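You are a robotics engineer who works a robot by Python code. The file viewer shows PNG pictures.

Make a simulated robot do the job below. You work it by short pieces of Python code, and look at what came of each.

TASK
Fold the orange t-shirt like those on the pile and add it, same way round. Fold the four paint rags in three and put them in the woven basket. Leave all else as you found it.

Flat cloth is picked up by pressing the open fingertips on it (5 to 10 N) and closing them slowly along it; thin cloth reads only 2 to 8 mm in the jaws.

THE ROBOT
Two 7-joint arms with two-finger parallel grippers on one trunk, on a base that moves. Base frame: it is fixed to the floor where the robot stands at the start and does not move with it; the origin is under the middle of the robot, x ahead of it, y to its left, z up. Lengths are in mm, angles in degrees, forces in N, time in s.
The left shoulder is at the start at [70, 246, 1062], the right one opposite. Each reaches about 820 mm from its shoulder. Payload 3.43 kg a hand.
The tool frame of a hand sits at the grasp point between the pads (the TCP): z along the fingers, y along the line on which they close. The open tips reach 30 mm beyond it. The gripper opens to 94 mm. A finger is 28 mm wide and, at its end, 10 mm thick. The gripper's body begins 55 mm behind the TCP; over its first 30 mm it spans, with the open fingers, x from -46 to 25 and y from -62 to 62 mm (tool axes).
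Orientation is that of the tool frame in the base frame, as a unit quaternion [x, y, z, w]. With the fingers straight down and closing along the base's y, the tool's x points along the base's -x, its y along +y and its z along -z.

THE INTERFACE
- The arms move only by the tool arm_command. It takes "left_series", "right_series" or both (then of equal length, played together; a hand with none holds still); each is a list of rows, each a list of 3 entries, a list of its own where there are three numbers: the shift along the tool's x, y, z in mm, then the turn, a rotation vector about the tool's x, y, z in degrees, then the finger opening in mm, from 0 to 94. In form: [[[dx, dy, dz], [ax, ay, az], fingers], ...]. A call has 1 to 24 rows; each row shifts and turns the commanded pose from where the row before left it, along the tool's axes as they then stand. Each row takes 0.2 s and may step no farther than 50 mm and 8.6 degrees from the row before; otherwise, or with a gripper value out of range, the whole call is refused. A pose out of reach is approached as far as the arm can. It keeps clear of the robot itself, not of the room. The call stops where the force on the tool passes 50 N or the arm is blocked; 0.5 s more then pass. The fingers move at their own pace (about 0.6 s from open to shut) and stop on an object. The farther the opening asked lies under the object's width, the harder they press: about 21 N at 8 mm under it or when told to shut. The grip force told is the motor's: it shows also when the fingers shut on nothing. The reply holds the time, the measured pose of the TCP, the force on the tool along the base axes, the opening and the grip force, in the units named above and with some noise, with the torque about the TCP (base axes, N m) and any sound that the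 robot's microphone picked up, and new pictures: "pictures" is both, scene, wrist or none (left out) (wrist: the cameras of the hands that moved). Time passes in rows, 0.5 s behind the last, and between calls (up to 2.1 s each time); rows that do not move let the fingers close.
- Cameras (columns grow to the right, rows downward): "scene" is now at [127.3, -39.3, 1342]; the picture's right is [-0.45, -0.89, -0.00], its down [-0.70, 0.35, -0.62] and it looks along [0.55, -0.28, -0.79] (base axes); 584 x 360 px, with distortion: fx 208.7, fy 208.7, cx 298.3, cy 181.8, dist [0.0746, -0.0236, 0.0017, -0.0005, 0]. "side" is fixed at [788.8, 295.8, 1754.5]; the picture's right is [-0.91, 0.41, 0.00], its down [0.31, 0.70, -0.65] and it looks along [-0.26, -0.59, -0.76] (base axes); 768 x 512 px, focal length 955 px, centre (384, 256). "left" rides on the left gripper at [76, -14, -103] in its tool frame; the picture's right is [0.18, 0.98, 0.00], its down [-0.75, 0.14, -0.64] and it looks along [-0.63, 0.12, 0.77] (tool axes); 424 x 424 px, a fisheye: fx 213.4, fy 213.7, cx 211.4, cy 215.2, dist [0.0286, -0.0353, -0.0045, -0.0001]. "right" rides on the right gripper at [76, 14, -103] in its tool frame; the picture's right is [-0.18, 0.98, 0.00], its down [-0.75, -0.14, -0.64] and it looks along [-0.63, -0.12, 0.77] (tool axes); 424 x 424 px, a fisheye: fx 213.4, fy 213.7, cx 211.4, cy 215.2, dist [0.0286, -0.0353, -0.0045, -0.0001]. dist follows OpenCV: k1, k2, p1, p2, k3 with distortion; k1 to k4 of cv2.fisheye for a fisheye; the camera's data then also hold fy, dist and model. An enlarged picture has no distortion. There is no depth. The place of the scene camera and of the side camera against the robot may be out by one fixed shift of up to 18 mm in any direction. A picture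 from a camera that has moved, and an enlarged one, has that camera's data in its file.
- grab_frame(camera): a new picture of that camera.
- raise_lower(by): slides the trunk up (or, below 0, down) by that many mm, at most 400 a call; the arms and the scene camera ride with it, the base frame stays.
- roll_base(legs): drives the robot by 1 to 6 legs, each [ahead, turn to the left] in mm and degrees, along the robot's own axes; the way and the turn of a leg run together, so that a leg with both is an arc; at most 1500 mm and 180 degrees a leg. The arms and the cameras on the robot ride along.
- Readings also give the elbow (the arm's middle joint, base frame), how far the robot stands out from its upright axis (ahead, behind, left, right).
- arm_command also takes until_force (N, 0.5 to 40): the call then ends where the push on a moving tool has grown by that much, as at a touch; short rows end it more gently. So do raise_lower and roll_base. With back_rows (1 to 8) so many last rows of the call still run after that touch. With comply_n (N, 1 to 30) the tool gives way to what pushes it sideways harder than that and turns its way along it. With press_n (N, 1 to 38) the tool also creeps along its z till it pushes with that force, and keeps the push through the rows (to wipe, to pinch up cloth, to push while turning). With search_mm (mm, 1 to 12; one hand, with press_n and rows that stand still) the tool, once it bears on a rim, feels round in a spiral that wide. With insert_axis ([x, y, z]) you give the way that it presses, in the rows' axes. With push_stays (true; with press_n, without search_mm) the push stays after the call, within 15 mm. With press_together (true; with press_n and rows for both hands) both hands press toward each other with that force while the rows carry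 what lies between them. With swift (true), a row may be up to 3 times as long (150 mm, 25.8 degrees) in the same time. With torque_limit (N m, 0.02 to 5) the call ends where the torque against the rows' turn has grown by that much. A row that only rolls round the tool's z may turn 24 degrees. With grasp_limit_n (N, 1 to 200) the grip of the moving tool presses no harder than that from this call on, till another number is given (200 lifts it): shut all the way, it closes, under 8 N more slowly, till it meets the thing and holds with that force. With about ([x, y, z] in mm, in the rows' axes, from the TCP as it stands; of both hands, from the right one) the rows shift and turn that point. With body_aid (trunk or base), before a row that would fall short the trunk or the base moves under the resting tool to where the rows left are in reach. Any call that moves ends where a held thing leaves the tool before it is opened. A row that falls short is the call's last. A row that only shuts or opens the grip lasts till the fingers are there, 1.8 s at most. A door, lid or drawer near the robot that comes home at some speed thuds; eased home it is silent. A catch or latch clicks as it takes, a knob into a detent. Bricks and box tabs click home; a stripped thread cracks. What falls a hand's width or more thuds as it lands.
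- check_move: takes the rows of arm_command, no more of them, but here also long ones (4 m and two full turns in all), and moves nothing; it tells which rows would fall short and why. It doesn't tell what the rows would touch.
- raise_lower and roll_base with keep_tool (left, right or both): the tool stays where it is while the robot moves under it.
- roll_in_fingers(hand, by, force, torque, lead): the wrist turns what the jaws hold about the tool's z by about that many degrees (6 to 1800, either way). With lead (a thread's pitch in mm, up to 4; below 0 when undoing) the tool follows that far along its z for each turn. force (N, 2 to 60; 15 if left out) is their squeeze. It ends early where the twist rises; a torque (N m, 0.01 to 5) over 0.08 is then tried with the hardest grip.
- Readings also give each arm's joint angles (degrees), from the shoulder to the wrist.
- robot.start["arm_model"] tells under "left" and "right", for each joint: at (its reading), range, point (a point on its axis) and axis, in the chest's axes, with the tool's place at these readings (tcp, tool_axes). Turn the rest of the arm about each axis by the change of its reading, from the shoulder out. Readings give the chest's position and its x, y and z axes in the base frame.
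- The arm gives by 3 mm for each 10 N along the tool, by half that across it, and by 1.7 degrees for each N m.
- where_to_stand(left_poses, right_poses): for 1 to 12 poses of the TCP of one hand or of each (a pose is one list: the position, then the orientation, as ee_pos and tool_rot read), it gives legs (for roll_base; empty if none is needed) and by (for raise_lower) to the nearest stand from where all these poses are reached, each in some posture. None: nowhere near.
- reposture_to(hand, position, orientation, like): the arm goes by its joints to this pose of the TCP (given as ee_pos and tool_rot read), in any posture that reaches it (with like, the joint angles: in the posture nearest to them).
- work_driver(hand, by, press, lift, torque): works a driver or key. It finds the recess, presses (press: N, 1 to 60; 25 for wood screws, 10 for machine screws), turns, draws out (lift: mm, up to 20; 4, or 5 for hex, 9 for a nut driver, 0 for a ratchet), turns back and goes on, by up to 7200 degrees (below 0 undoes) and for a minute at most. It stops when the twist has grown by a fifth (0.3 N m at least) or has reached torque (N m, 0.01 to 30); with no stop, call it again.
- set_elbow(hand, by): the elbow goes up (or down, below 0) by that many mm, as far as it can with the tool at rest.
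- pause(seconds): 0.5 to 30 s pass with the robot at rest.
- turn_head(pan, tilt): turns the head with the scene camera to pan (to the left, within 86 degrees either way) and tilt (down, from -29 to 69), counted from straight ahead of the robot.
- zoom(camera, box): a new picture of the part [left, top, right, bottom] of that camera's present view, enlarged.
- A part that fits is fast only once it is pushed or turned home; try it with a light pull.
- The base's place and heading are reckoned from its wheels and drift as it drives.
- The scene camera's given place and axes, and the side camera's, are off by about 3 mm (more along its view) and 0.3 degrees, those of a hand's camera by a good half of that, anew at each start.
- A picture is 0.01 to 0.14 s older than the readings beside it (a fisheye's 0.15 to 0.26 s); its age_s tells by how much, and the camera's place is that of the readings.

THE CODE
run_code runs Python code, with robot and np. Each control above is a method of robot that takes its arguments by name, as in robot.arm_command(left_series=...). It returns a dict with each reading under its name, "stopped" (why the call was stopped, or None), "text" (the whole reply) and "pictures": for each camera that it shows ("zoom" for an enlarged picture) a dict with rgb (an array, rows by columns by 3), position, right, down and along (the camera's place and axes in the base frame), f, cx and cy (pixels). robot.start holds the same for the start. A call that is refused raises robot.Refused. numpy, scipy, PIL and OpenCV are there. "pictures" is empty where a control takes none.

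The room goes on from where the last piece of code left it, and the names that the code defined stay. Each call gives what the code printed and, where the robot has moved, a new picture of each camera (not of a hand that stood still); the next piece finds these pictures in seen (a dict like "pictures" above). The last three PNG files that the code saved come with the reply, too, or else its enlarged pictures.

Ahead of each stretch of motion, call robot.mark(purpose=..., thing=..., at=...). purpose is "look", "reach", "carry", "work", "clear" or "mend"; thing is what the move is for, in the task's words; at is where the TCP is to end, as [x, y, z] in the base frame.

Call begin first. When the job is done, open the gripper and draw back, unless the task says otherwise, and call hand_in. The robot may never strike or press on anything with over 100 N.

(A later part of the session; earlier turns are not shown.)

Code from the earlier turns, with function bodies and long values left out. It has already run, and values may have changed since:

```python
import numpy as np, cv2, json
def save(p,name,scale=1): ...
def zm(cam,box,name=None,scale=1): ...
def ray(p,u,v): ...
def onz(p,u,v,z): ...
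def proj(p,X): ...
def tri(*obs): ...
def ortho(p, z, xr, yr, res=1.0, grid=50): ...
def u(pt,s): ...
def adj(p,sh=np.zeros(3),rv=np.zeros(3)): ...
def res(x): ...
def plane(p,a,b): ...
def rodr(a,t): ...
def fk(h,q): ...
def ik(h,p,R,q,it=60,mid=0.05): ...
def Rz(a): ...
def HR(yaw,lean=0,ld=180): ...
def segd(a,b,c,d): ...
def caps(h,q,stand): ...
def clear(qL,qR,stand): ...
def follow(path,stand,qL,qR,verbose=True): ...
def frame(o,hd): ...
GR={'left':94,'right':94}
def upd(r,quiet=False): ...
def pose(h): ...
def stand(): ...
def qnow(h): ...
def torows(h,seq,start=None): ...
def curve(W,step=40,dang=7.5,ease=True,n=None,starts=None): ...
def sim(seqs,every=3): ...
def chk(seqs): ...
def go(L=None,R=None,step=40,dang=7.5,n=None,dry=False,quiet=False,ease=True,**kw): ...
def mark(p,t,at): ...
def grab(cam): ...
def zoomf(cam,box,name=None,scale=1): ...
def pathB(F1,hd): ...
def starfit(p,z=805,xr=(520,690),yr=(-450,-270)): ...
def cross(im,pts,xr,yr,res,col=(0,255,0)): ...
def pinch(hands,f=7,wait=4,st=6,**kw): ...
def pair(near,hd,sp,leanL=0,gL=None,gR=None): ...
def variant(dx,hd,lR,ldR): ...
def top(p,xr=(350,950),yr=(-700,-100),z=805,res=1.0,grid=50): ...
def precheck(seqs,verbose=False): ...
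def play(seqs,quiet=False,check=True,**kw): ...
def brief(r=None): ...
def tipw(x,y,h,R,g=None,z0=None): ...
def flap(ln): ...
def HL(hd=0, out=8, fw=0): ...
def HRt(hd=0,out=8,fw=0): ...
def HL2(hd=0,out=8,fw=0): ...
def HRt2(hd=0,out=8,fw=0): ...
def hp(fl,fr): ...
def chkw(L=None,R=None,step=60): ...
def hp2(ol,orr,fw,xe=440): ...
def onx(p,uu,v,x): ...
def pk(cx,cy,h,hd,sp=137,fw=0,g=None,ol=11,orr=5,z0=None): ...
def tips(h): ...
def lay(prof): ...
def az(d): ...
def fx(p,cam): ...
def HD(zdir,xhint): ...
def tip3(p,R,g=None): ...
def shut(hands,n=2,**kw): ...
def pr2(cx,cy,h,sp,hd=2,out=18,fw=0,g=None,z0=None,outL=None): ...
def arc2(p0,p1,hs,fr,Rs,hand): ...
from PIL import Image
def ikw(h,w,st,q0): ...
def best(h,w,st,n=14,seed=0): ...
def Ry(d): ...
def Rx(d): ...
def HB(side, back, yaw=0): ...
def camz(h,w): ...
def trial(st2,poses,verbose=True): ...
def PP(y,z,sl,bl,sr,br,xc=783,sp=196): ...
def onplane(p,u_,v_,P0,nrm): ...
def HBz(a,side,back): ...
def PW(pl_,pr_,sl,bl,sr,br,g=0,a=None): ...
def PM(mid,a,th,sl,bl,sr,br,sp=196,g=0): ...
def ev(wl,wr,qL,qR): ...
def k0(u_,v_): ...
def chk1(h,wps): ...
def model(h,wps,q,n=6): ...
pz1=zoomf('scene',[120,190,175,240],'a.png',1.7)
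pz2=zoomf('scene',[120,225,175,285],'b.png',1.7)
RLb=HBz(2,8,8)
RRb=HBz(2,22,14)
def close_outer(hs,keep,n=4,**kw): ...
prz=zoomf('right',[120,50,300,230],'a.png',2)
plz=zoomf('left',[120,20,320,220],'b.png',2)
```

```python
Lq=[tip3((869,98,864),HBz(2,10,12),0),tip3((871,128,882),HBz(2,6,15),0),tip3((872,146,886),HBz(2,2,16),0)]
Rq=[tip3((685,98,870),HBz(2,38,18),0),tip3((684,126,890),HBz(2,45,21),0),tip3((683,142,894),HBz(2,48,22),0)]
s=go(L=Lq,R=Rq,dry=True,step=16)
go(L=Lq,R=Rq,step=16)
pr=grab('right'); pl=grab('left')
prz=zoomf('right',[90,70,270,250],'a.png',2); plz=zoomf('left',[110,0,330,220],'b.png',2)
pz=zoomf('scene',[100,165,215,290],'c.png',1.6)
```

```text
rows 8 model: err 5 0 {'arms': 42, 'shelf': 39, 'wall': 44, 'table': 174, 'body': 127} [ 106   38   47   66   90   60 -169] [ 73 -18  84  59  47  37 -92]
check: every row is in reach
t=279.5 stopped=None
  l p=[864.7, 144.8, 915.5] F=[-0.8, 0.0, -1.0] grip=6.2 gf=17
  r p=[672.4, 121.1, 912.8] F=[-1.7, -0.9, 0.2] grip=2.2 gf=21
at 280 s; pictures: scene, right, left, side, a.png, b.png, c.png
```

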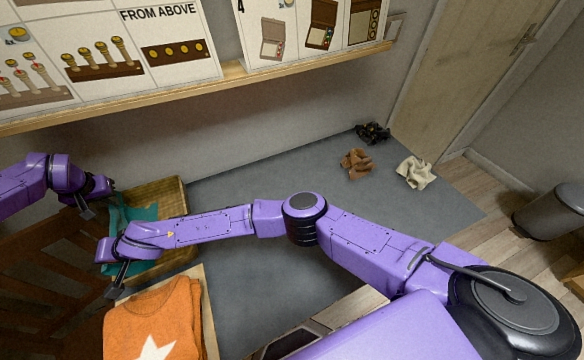

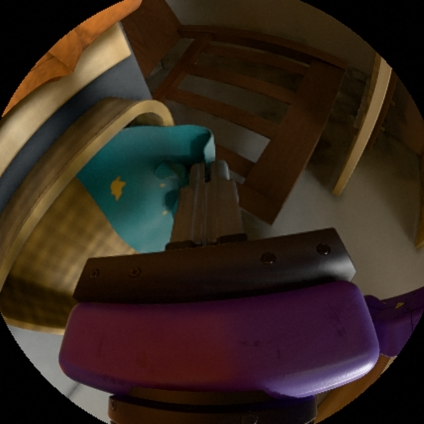

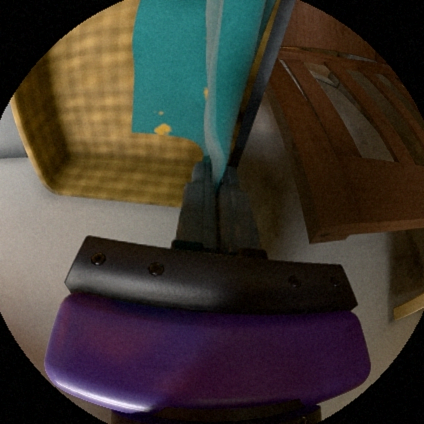

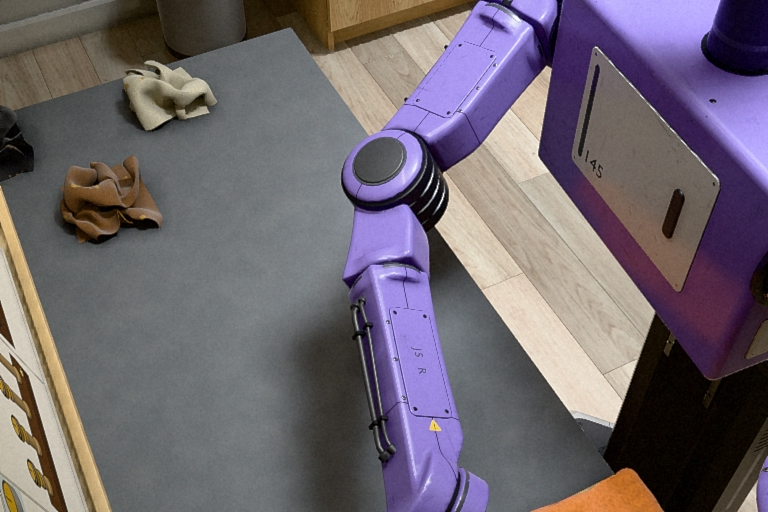

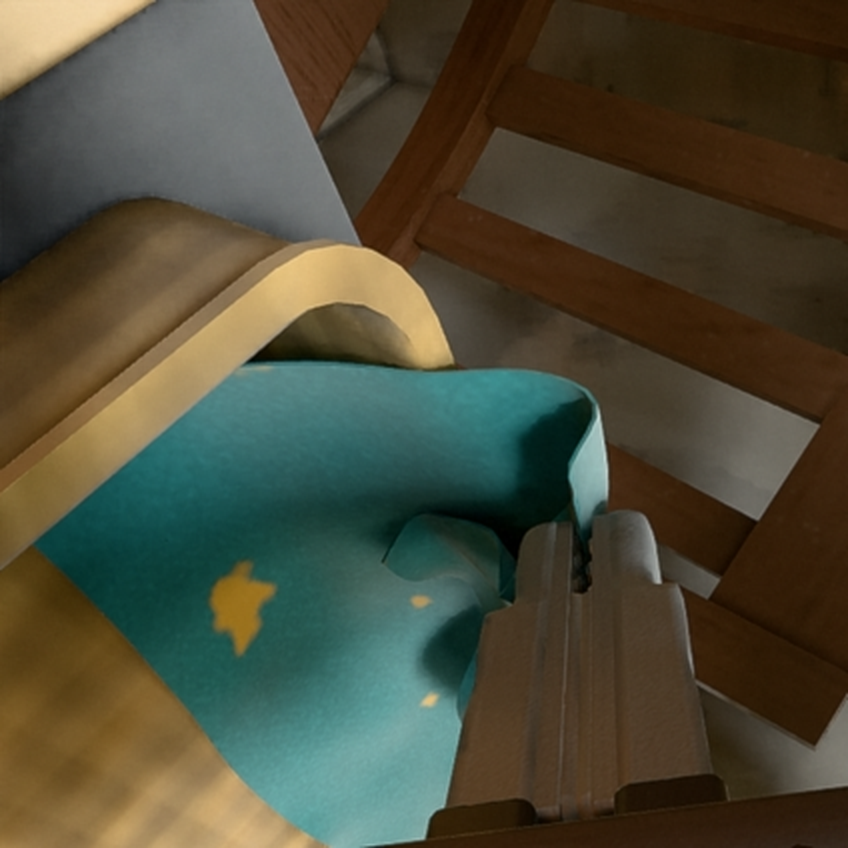

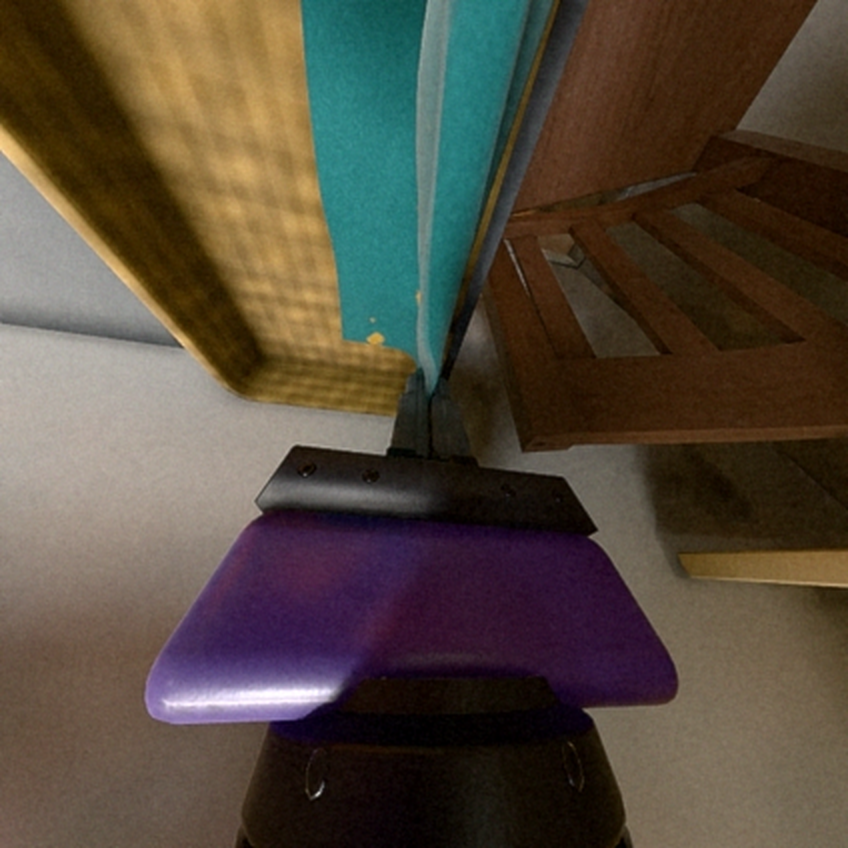

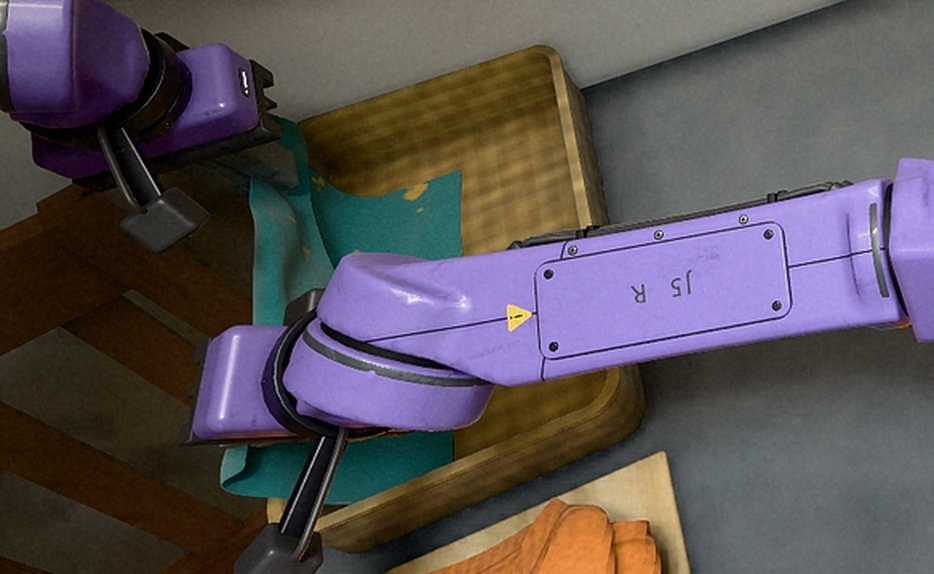

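```python
Lq=[tip3((871,145,872),HBz(2,4,14),0),tip3((871,128,864),HBz(2,12,13),0),tip3((870,104,848),HBz(2,20,12),0),tip3((870,84,824),HBz(2,26,11),0)]
Rq=[tip3((684,140,880),HBz(2,47,21),0),tip3((684,122,872),HBz(2,44,18),0),tip3((684,100,853),HBz(2,38,15),0),tip3((684,82,826),HBz(2,30,13),0)]
mark('mend','teal paint rag',Lq[-1][0])
go(L=Lq,R=Rq,step=16)
prz=zoomf('right',[120,50,300,230],'a.png',2); plz=zoomf('left',[120,0,340,220],'b.png',2)
pl=grab('left'); pr=grab('right')
Image.fromarray(np.hstack([top(pl,(620,960),(-50,180),814,0.5,25),top(pr,(620,960),(-50,180),814,0.5,25)])).save('c.png')
```

```text
t=281.9 stopped=None
  l p=[864.4, 70.9, 850.0] F=[0.1, -0.1, -0.5] grip=6.2 gf=17
  r p=[678.2, 67.4, 851.5] F=[-0.7, -0.2, -0.1] grip=2.2 gf=21
at 282 s; pictures: scene, right, left, side, a.png, b.png, c.png
```

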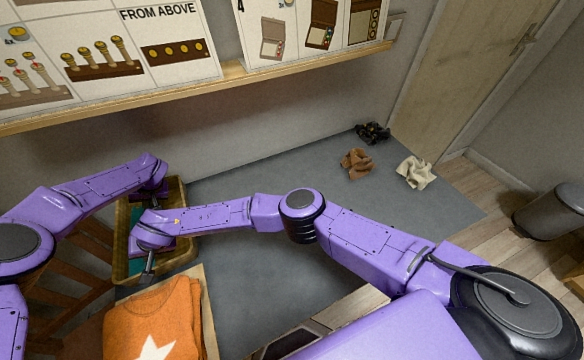

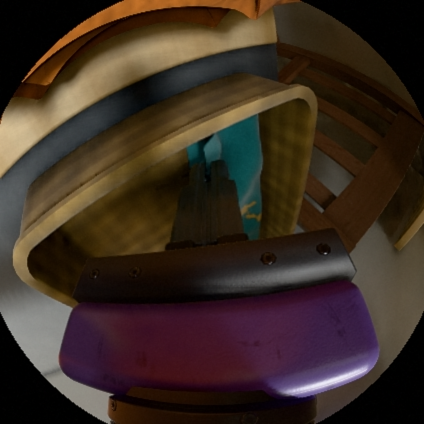

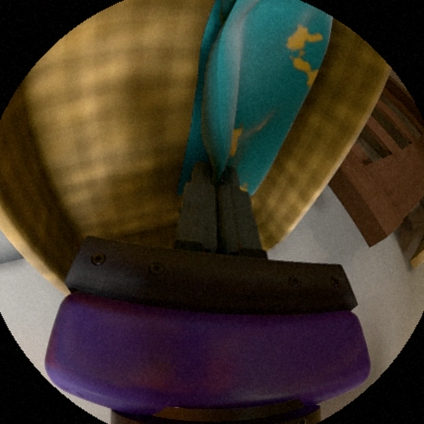

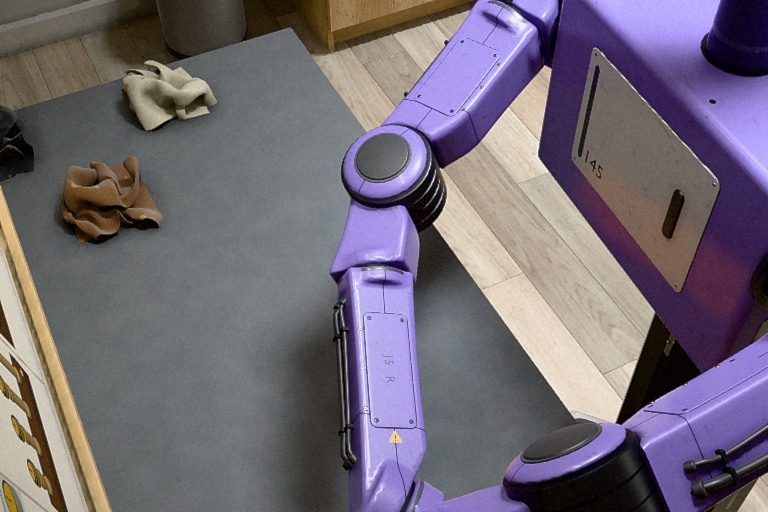

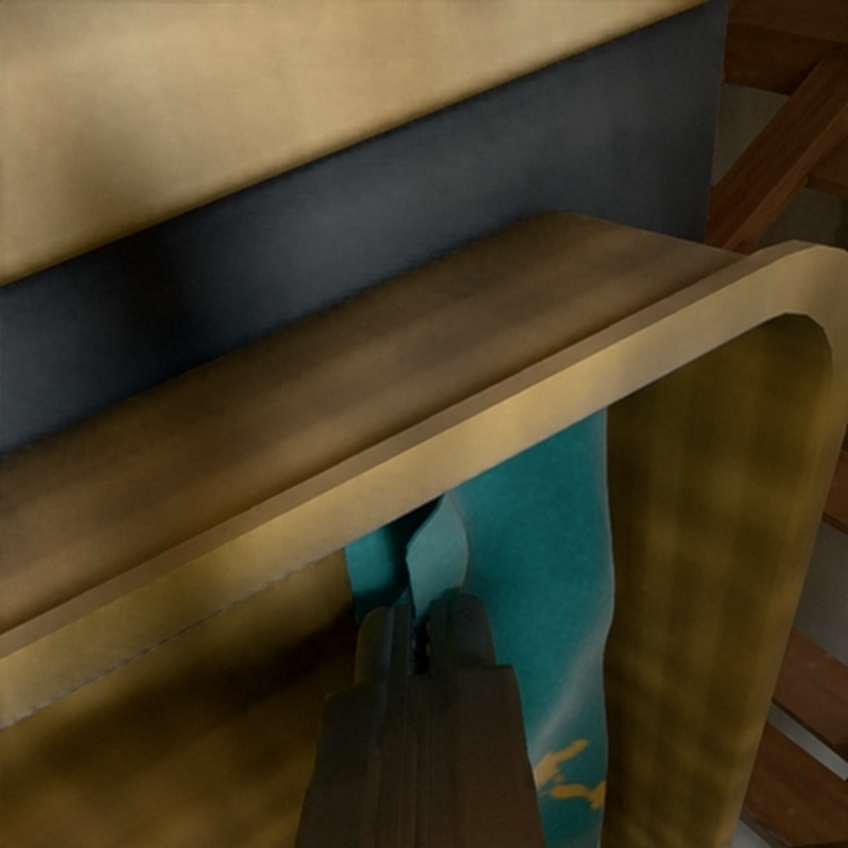

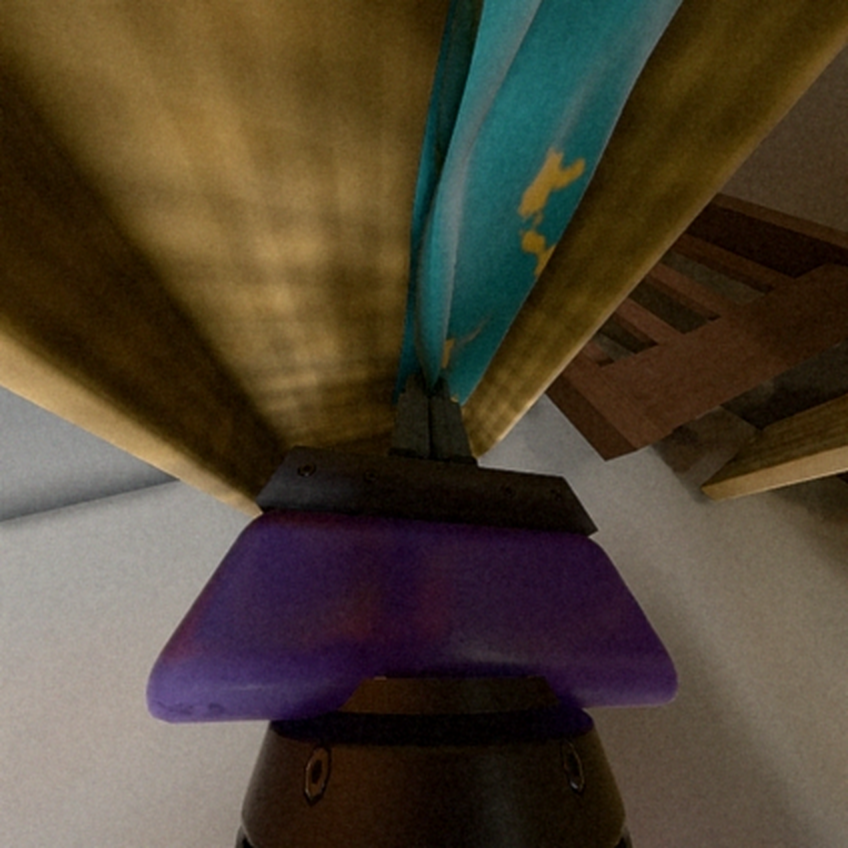

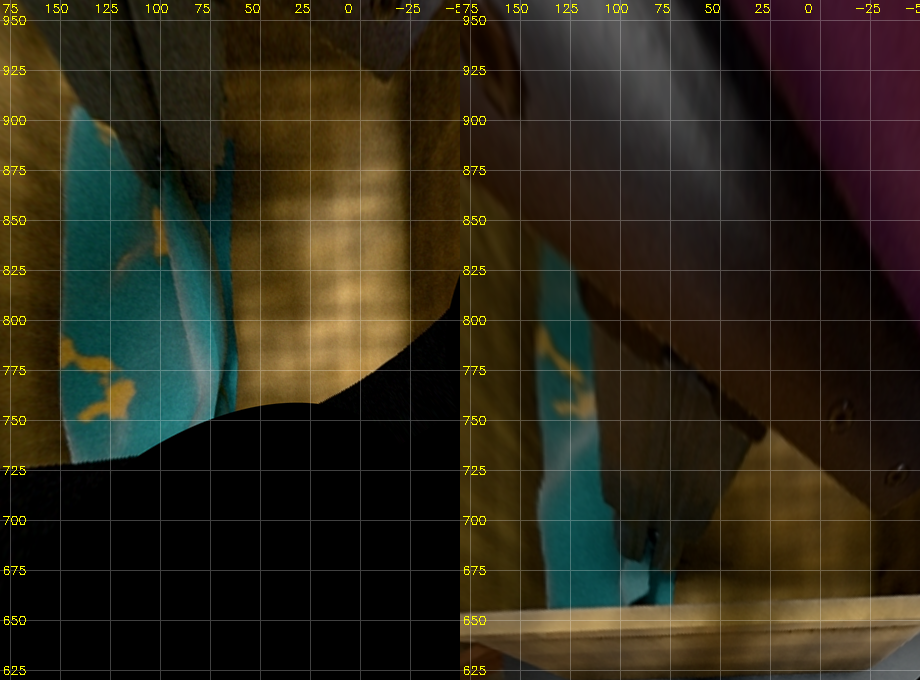

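```python
WQ=[PW((870,79,821),(684,81,825),28,10,30,13,g=0,a=2),
    PW((870,77,822),(684,79,826),28,10,29,12,g=15,a=2),
    PW((870,62,824),(684,69,834),24,10,26,12,g=21,a=2),
    PW((869,50,846),(684,58,860),18,13,26,14,g=26,a=2),
    PW((858,40,895),(680,28,905),14,20,32,20,g=30,a=2)]
mark('clear','teal paint rag',WQ[-1][0][0])
go(L=[w[0] for w in WQ],R=[w[1] for w in WQ],step=12)
pr=grab('right'); pl=grab('left')
prz=zoomf('right',[130,50,330,250],'a.png',2); plz=zoomf('left',[150,0,350,200],'b.png',2)
Image.fromarray(np.hstack([top(pl,(620,960),(-50,180),814,0.5,25),top(pr,(620,960),(-50,180),814,0.5,25)])).save('c.png')
```

```text
t=284.7 stopped=None
  l p=[848.7, 32.4, 922.8] F=[-0.3, 0.3, -1.5] grip=28.2 gf=0
  r p=[670.1, 12.9, 929.0] F=[-1.0, -0.6, -0.6] grip=28.5 gf=0
at 285 s; pictures: scene, right, left, side, a.png, b.png, c.png
```

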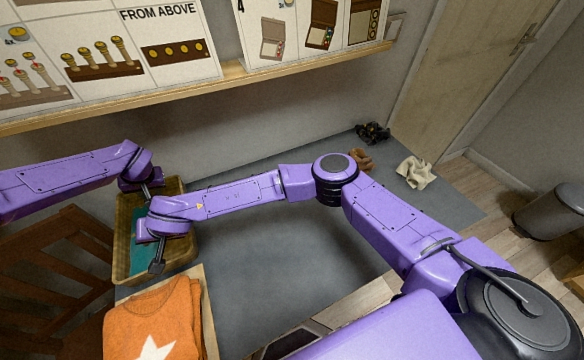

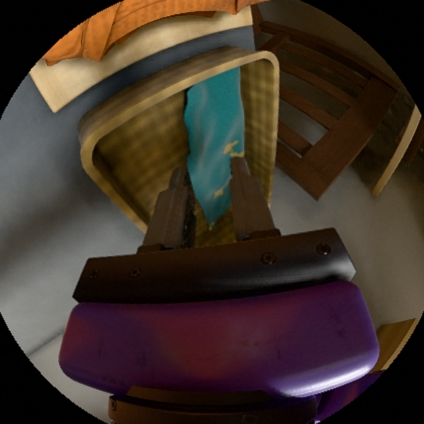

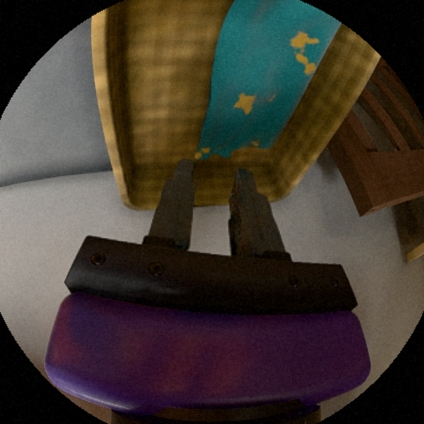

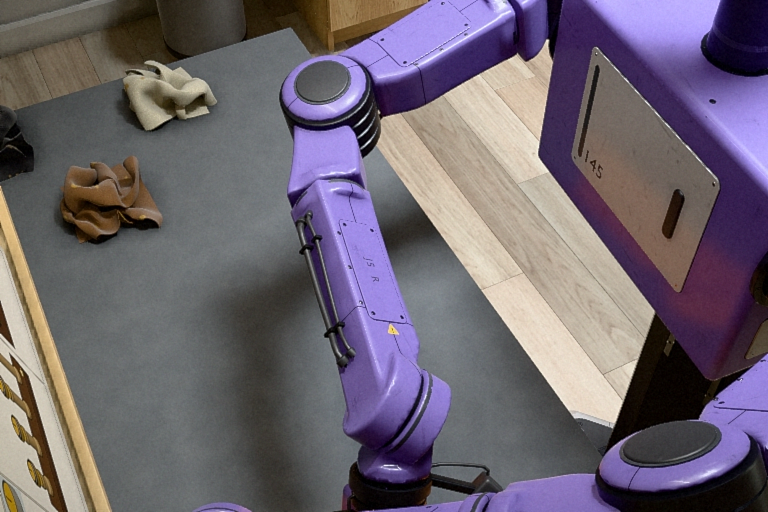

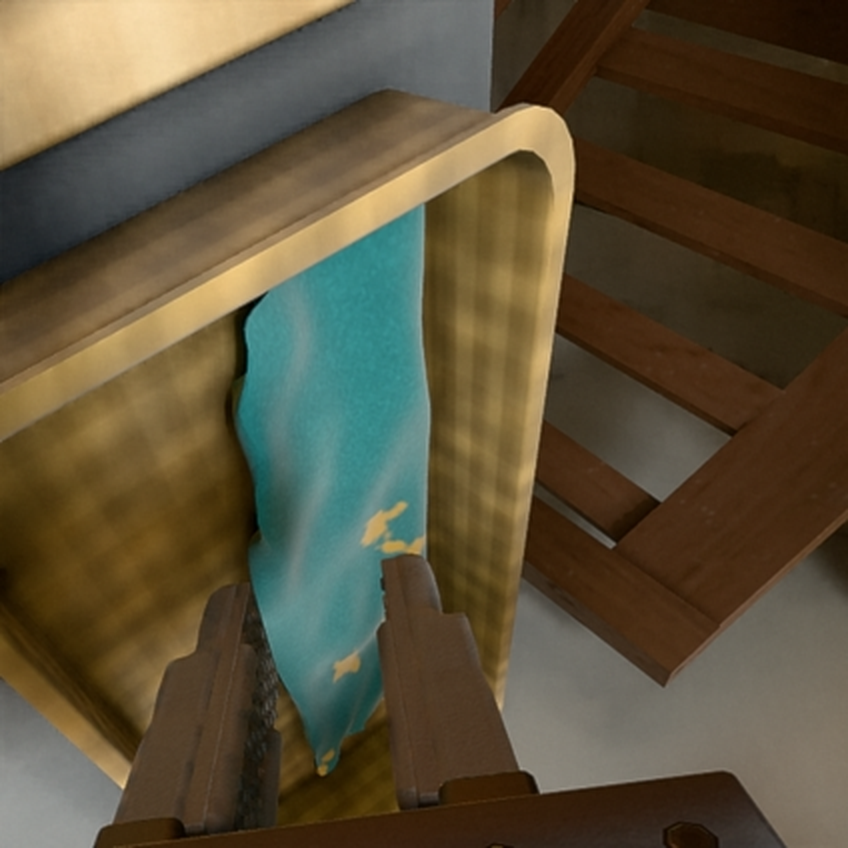

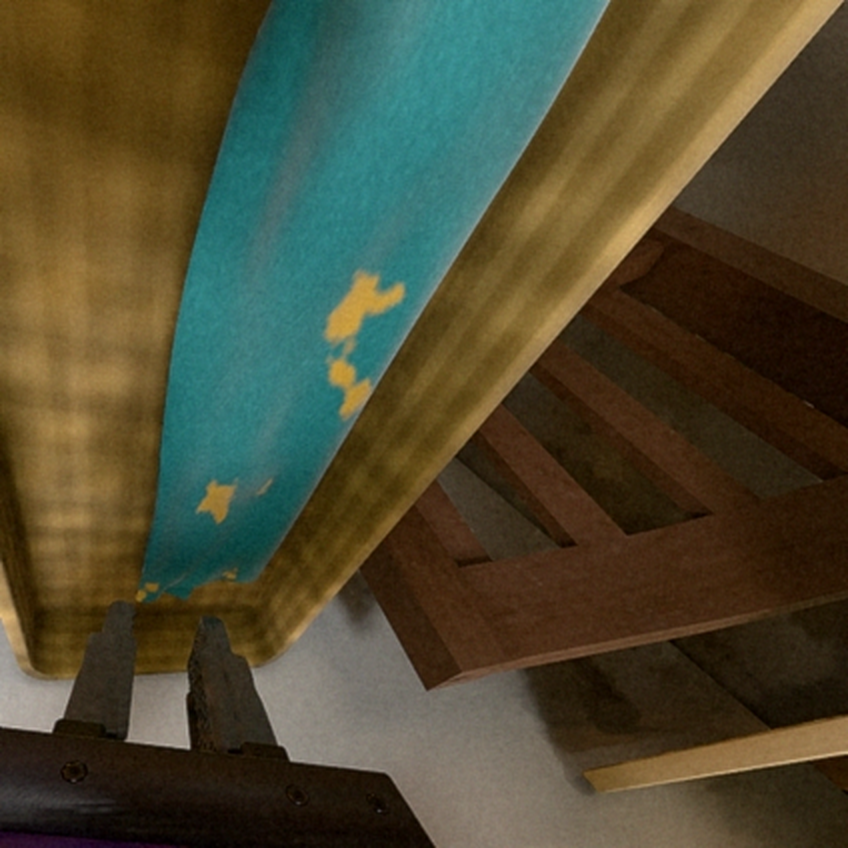

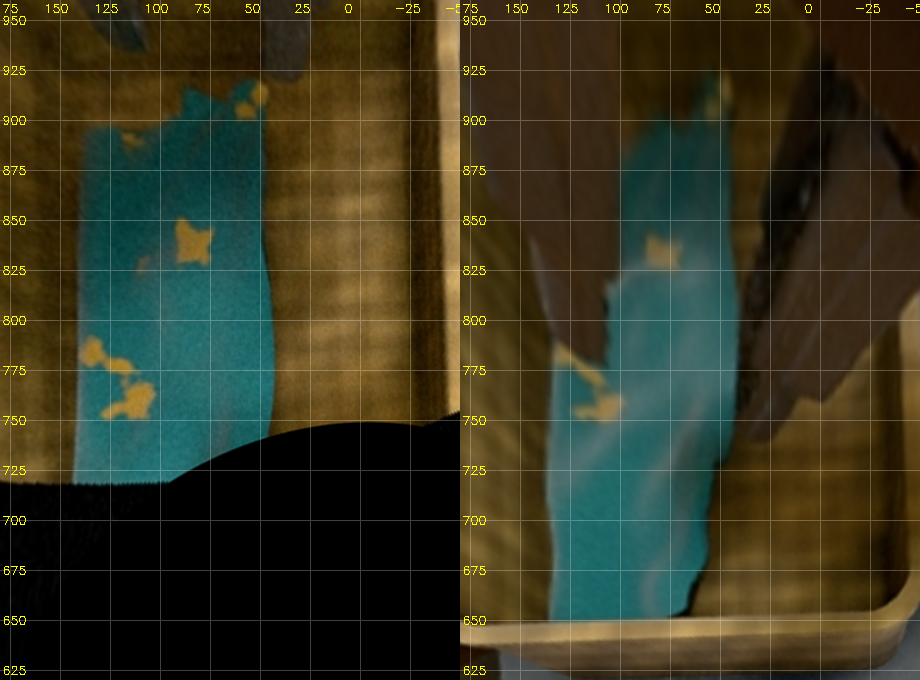

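```python
pl0,Rl0=pose('left')
Rq=[tip3((676,-35,945),HBz(2,46,32),34),tip3((660,-170,965),HBz(22,36,30),38),tip3((680,-400,940),HBz(22,18,14),40),tip3((712,-610,880),HBz(16,2,2),40),tipw(717,-642,45,HR(15),40)]
RT=HBz(2,0,4)
Lq=[(pl0,Rl0,24),tip3((850,34,890),HBz(2,11,17),12),tip3((828,22,862),HBz(2,4,9),0),tip3((820,18,828),RT,0),tip3((820,20,811),RT,0)]
s=go(L=Lq,R=Rq,dry=True)
mark('mend','teal paint rag',Lq[-1][0])
go(L=Lq,R=Rq)
print(np.degrees(qnow('right')).round())
pz=zoomf('scene',[100,165,215,290],'a.png',1.6)
plz=zoomf('left',[130,0,350,220],'b.png',2)
```

```text
rows 20 model: err 0 85 {'arms': 34, 'shelf': 48, 'wall': 70, 'table': 175, 'body': 156} [  94   27   55   63   88   70 -164] [ 132   47   11   92   88   47 -169]
check: right hand would fall short: row 12, 13, 14, 15, 16, 17, 18, 19 (row 12: joint 7 at its end (1 is at the shoulder); short by 18.0 mm and 2.0 degrees; another posture of the arm reaches the last pose; with body_aid the robot looks for a place from which the rows are in reach)
Traceback (most recent call last):
  File "code134", line 7, in <module>
    go(L=Lq,R=Rq)
    ~~^^^^^^^^^^^
  File "code13", line 81, in go
    return play(s,quiet,**kw)
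  File "code27", line 8, in play
    if check: precheck(seqs)
              ~~~~~~~~^^^^^^
  File "code27", line 6, in precheck
    if not t.startswith('every row is in reach'): raise RuntimeError('NOT RUN: '+t)
                                                  ^^^^^^^^^^^^^^^^^^^^^^^^^^^^^^^^^
RuntimeError: NOT RUN: right hand would fall short: row 12, 13, 14, 15, 16, 17, 18, 19 (row 12: joint 7 at its end (1 is at the shoulder); short by 18.0 mm and 2.0 degrees; another posture of the arm reaches the last pose; with body_aid the robot looks for a place from which the rows are in reach)
at 285 s; pictures: scene, side
```

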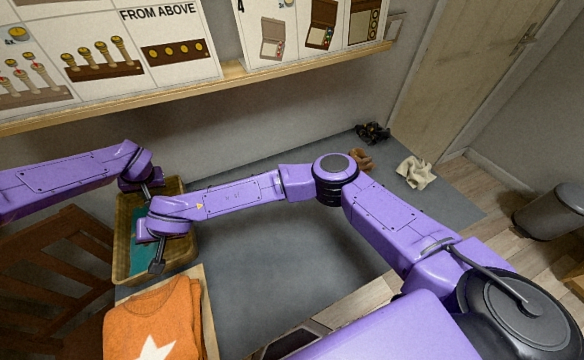

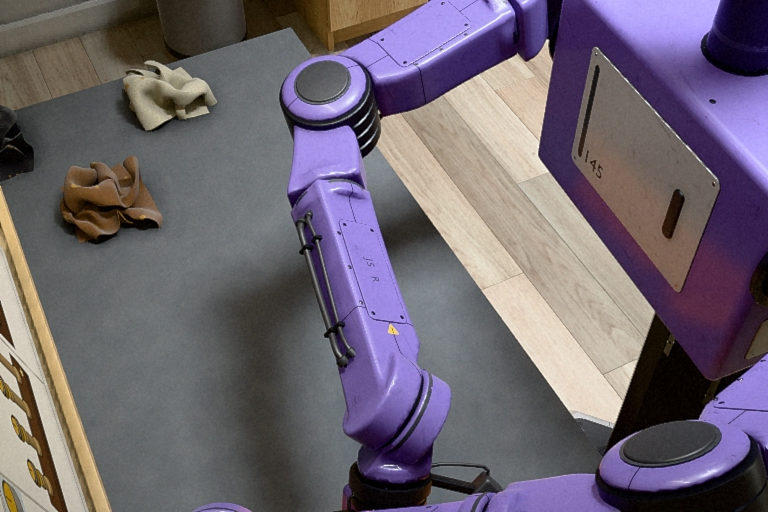

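```python
print(np.degrees(qnow('right')).round())
def okpath(L=None,R=None,step=40):
    W={}
    if L: W['left']=L
    if R: W['right']=R
    s=curve(W,step,7.5,True)
    try: precheck(s); return len(next(iter(s.values())))
    except RuntimeError as e: return 0
def sweepR(s1,b1,s2,b2,y2=22):
    return [tip3((676,-35,945),HBz(2,s1,b1),34),tip3((660,-170,965),HBz(y2,s2,b2),38),tip3((680,-400,940),HBz(22,18,14),40)]
tail=[tip3((712,-610,880),HBz(16,2,2),40),tipw(717,-642,45,HR(15),40)]
for s1,b1,s2,b2 in ((46,32,36,30),(50,32,42,34),(52,30,46,32),(46,36,40,38),(52,36,46,40),(46,26,44,24),(40,32,40,42)):
    Rq=sweepR(s1,b1,s2,b2)+tail
    print(s1,b1,s2,b2,okpath(Lq,Rq))
```

```text
[  79.   -1.   86.   81.   45.   60. -104.]
46 32 36 30 0
50 32 42 34 0
52 30 46 32 0
46 36 40 38 0
52 36 46 40 0
46 26 44 24 0
40 32 40 42 0
at 285 s; pictures: scene, side
```

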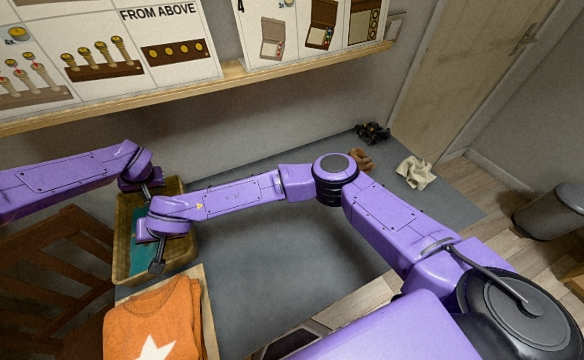

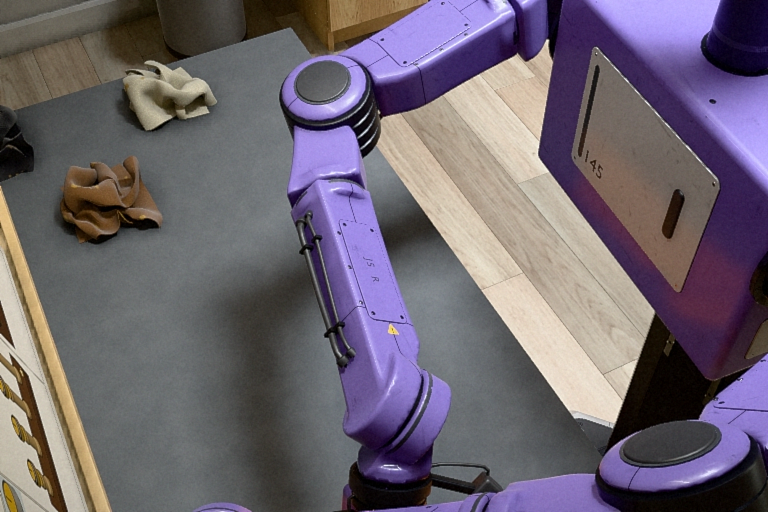

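```python
def jpath(h,qa,qb,n=10):
    st=stand(); B=Rz(st[2]); o=np.array([st[0],st[1],st[3]])
    for f_ in np.linspace(0,1,n+1):
        q=qa+(qb-qa)*f_; x,Rr,P,A=fk(h,q); tp=B@(x+Rr[:,2]*30)+o
        c=clear(qnow('left'),q,st) if h=='right' else clear(q,qnow('right'),st)
        print(round(f_,1),tp.round(),(B@Rr[:,2]).round(2),'elbow',(B@P[3]+o).round(),c)
wE=tipw(713,-625,105,HR(15),40)
qb,e=ikw('right',wE,stand(),np.radians([124,13,-18,82,28,-51,-34.])); print(np.degrees(qb).round(),e)
jpath('right',qnow('right'),qb)
qb2,e=ikw('right',wE,stand(),np.radians([115,35,35,90,-18,-80,-30.])); print(np.degrees(qb2).round(),e)
jpath('right',qnow('right'),qb2)
```

```text
[130.   9. -19.  83.  27. -55. -30.] 0.0148810508093983
0.0 [680.  28. 905.] [ 0.32  0.51 -0.8 ] elbow [ 530. -409. 1116.] {'arms': 27, 'shelf': 49, 'wall': 70, 'table': 225, 'body': 168}
0.1 [705.  11. 882.] [ 0.42  0.51 -0.75] elbow [ 534. -415. 1136.] {'arms': 18, 'shelf': 49, 'wall': 70, 'table': 192, 'body': 175}
0.2 [729. -15. 860.] [ 0.47  0.52 -0.71] elbow [ 536. -422. 1156.] {'arms': 21, 'shelf': 49, 'wall': 70, 'table': 162, 'body': 186}
0.3 [749. -53. 840.] [ 0.48  0.53 -0.7 ] elbow [ 537. -430. 1177.] {'arms': 45, 'shelf': 49, 'wall': 70, 'table': 139, 'body': 201}
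0.4 [ 768. -105.  823.] [ 0.46  0.53 -0.72] elbow [ 536. -439. 1199.] {'arms': 88, 'shelf': 49, 'wall': 70, 'table': 126, 'body': 216}
0.5 [ 782. -169.  811.] [ 0.42  0.5  -0.76] elbow [ 533. -449. 1221.] {'arms': 134, 'shelf': 49, 'wall': 70, 'table': 123, 'body': 224}
0.6 [ 791. -247.  806.] [ 0.36  0.44 -0.82] elbow [ 527. -459. 1244.] {'arms': 188, 'shelf': 49, 'wall': 70, 'table': 132, 'body': 227}
0.7 [ 791. -336.  812.] [ 0.3   0.35 -0.89] elbow [ 519. -469. 1267.] {'arms': 254, 'shelf': 49, 'wall': 70, 'table': 153, 'body': 228}
0.8 [ 781. -433.  831.] [ 0.22  0.24 -0.95] elbow [ 509. -479. 1289.] {'arms': 331, 'shelf': 49, 'wall': 70, 'table': 184, 'body': 228}
0.9 [ 755. -531.  863.] [ 0.12  0.11 -0.99] elbow [ 496. -489. 1312.] {'arms': 373, 'shelf': 49, 'wall': 70, 'table': 225, 'body': 227}
1.0 [ 713. -625.  907.] [-0.  0. -1.] elbow [ 480. -499. 1334.] {'arms': 373, 'shelf': 49, 'wall': 70, 'table': 242, 'body': 225}
[132.  41.  13.  83. -29. -65.   7.] 0.009533666461592582
0.0 [680.  28. 905.] [ 0.32  0.51 -0.8 ] elbow [ 530. -409. 1116.] {'arms': 27, 'shelf': 49, 'wall': 70, 'table': 225, 'body': 168}
0.1 [746.  -2. 916.] [ 0.51  0.53 -0.68] elbow [ 535. -431. 1138.] {'arms': -5, 'shelf': 49, 'wall': 70, 'table': 211, 'body': 189}
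0.2 [794. -35. 933.] [ 0.6   0.57 -0.56] elbow [ 536. -453. 1161.] {'arms': 8, 'shelf': 49, 'wall': 70, 'table': 202, 'body': 210}
0.3 [825. -73. 948.] [ 0.62  0.61 -0.48] elbow [ 534. -476. 1184.] {'arms': 10, 'shelf': 49, 'wall': 70, 'table': 199, 'body': 232}
0.4 [ 842. -118.  953.] [ 0.59  0.65 -0.47] elbow [ 528. -499. 1207.] {'arms': 48, 'shelf': 49, 'wall': 70, 'table': 202, 'body': 251}
0.5 [ 847. -173.  949.] [ 0.53  0.67 -0.53] elbow [ 518. -522. 1229.] {'arms': 103, 'shelf': 49, 'wall': 70, 'table': 210, 'body': 266}
0.6 [ 843. -243.  938.] [ 0.46  0.63 -0.63] elbow [ 505. -544. 1248.] {'arms': 173, 'shelf': 49, 'wall': 70, 'table': 222, 'body': 271}
0.7 [ 829. -326.  924.] [ 0.37  0.53 -0.76] elbow [ 489. -566. 1266.] {'arms': 254, 'shelf': 49, 'wall': 70, 'table': 236, 'body': 271}
0.8 [ 803. -421.  911.] [ 0.27  0.39 -0.88] elbow [ 470. -587. 1281.] {'arms': 330, 'shelf': 49, 'wall': 70, 'table': 242, 'body': 271}
0.9 [ 765. -523.  905.] [ 0.15  0.2  -0.97] elbow [ 448. -608. 1292.] {'arms': 373, 'shelf': 49, 'wall': 70, 'table': 242, 'body': 271}
1.0 [ 713. -625.  907.] [-0.  0. -1.] elbow [ 425. -627. 1300.] {'arms': 373, 'shelf': 49, 'wall': 70, 'table': 242, 'body': 271}
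at 285 s; pictures: none, as the robot has not moved
```

```python
Rq=[tip3((676,-30,940),HBz(2,38,26),34),tip3((668,-110,965),HBz(6,40,28),38),tip3((662,-180,985),HBz(10,38,28),40),tip3((660,-230,995),HBz(12,34,26),40),tip3((660,-250,998),HBz(12,32,25),40)]
s=go(L=Lq,R=Rq,dry=True)
mark('mend','teal paint rag',Lq[-1][0])
go(L=Lq,R=Rq)
print(np.degrees(qnow('right')).round())
pz=zoomf('scene',[100,165,215,290],'a.png',1.6)
plz=zoomf('left',[130,0,350,220],'b.png',2)
```

```text
rows 9 model: err 0 0 {'arms': 34, 'shelf': 48, 'wall': 70, 'table': 175, 'body': 166} [  95   26   53   63   91   69 -164] [ 104   55   74  123   77   49 -130]
check: every row is in reach
t=287.0 stopped=None
  l p=[817.7, 20.3, 840.9] F=[-1.0, -0.3, -0.6] grip=0.0 gf=16
  r p=[649.9, -266.8, 1022.6] F=[-1.8, 0.6, -0.2] grip=40.3 gf=0
[  88.   56.   90.  123.   69.   58. -133.]
at 287 s; pictures: scene, right, left, side, a.png, b.png
```

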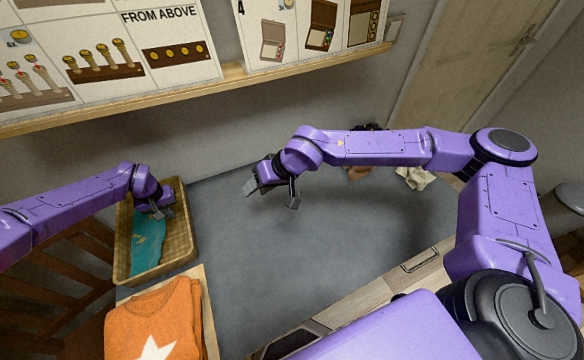

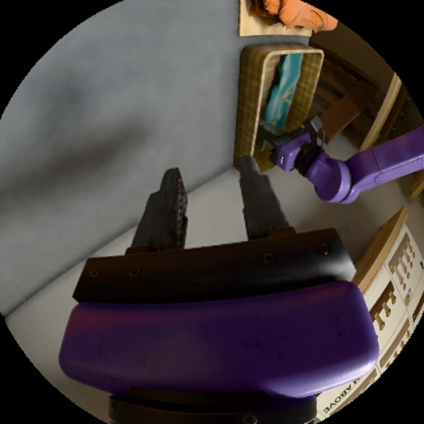

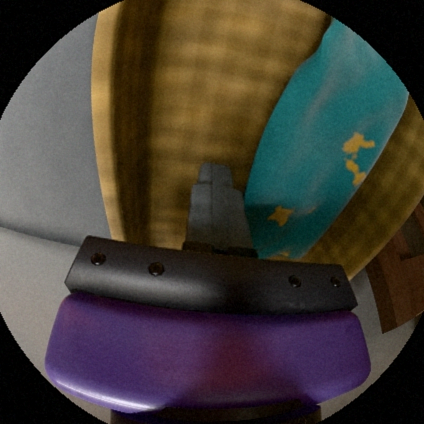

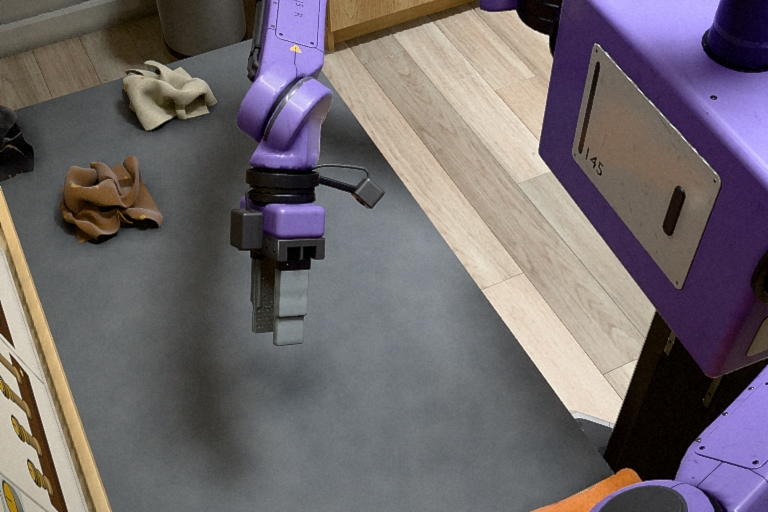

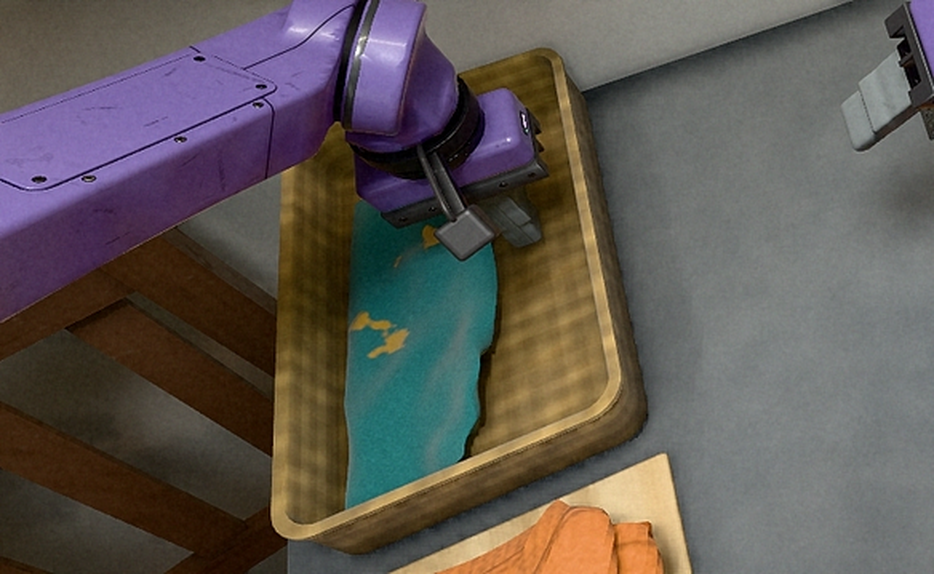

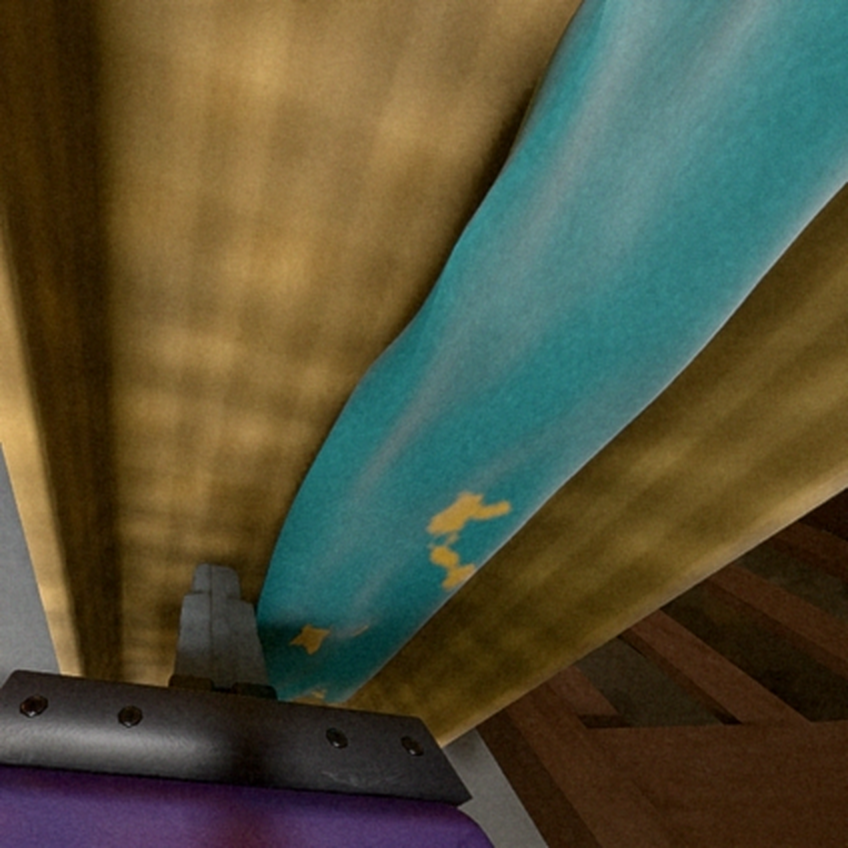

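```python
mark('mend','teal paint rag',(820,66,841))
go(L=[tip3((820,44,810.5),RT,0),tip3((820,66,811),RT,0)],step=12,quiet=True)
plz=zoomf('left',[130,0,350,220],'b.png',2)
go(L=[tip3((820,40,812),RT,0)],step=14)
pz=zoomf('scene',[100,165,215,290],'a.png',1.6)
pl=grab('left'); prz=zoomf('right',[230,30,340,180],'c.png',2)
```

```text
t=289.8 stopped=None
  l p=[818.1, 40.0, 841.5] F=[-0.5, 0.5, -0.9] grip=0.0 gf=16
  r p=[650.1, -266.9, 1022.6] F=[-1.7, 0.5, -0.3] grip=40.3 gf=0
at 290 s; pictures: scene, left, side, b.png, a.png, c.png
```

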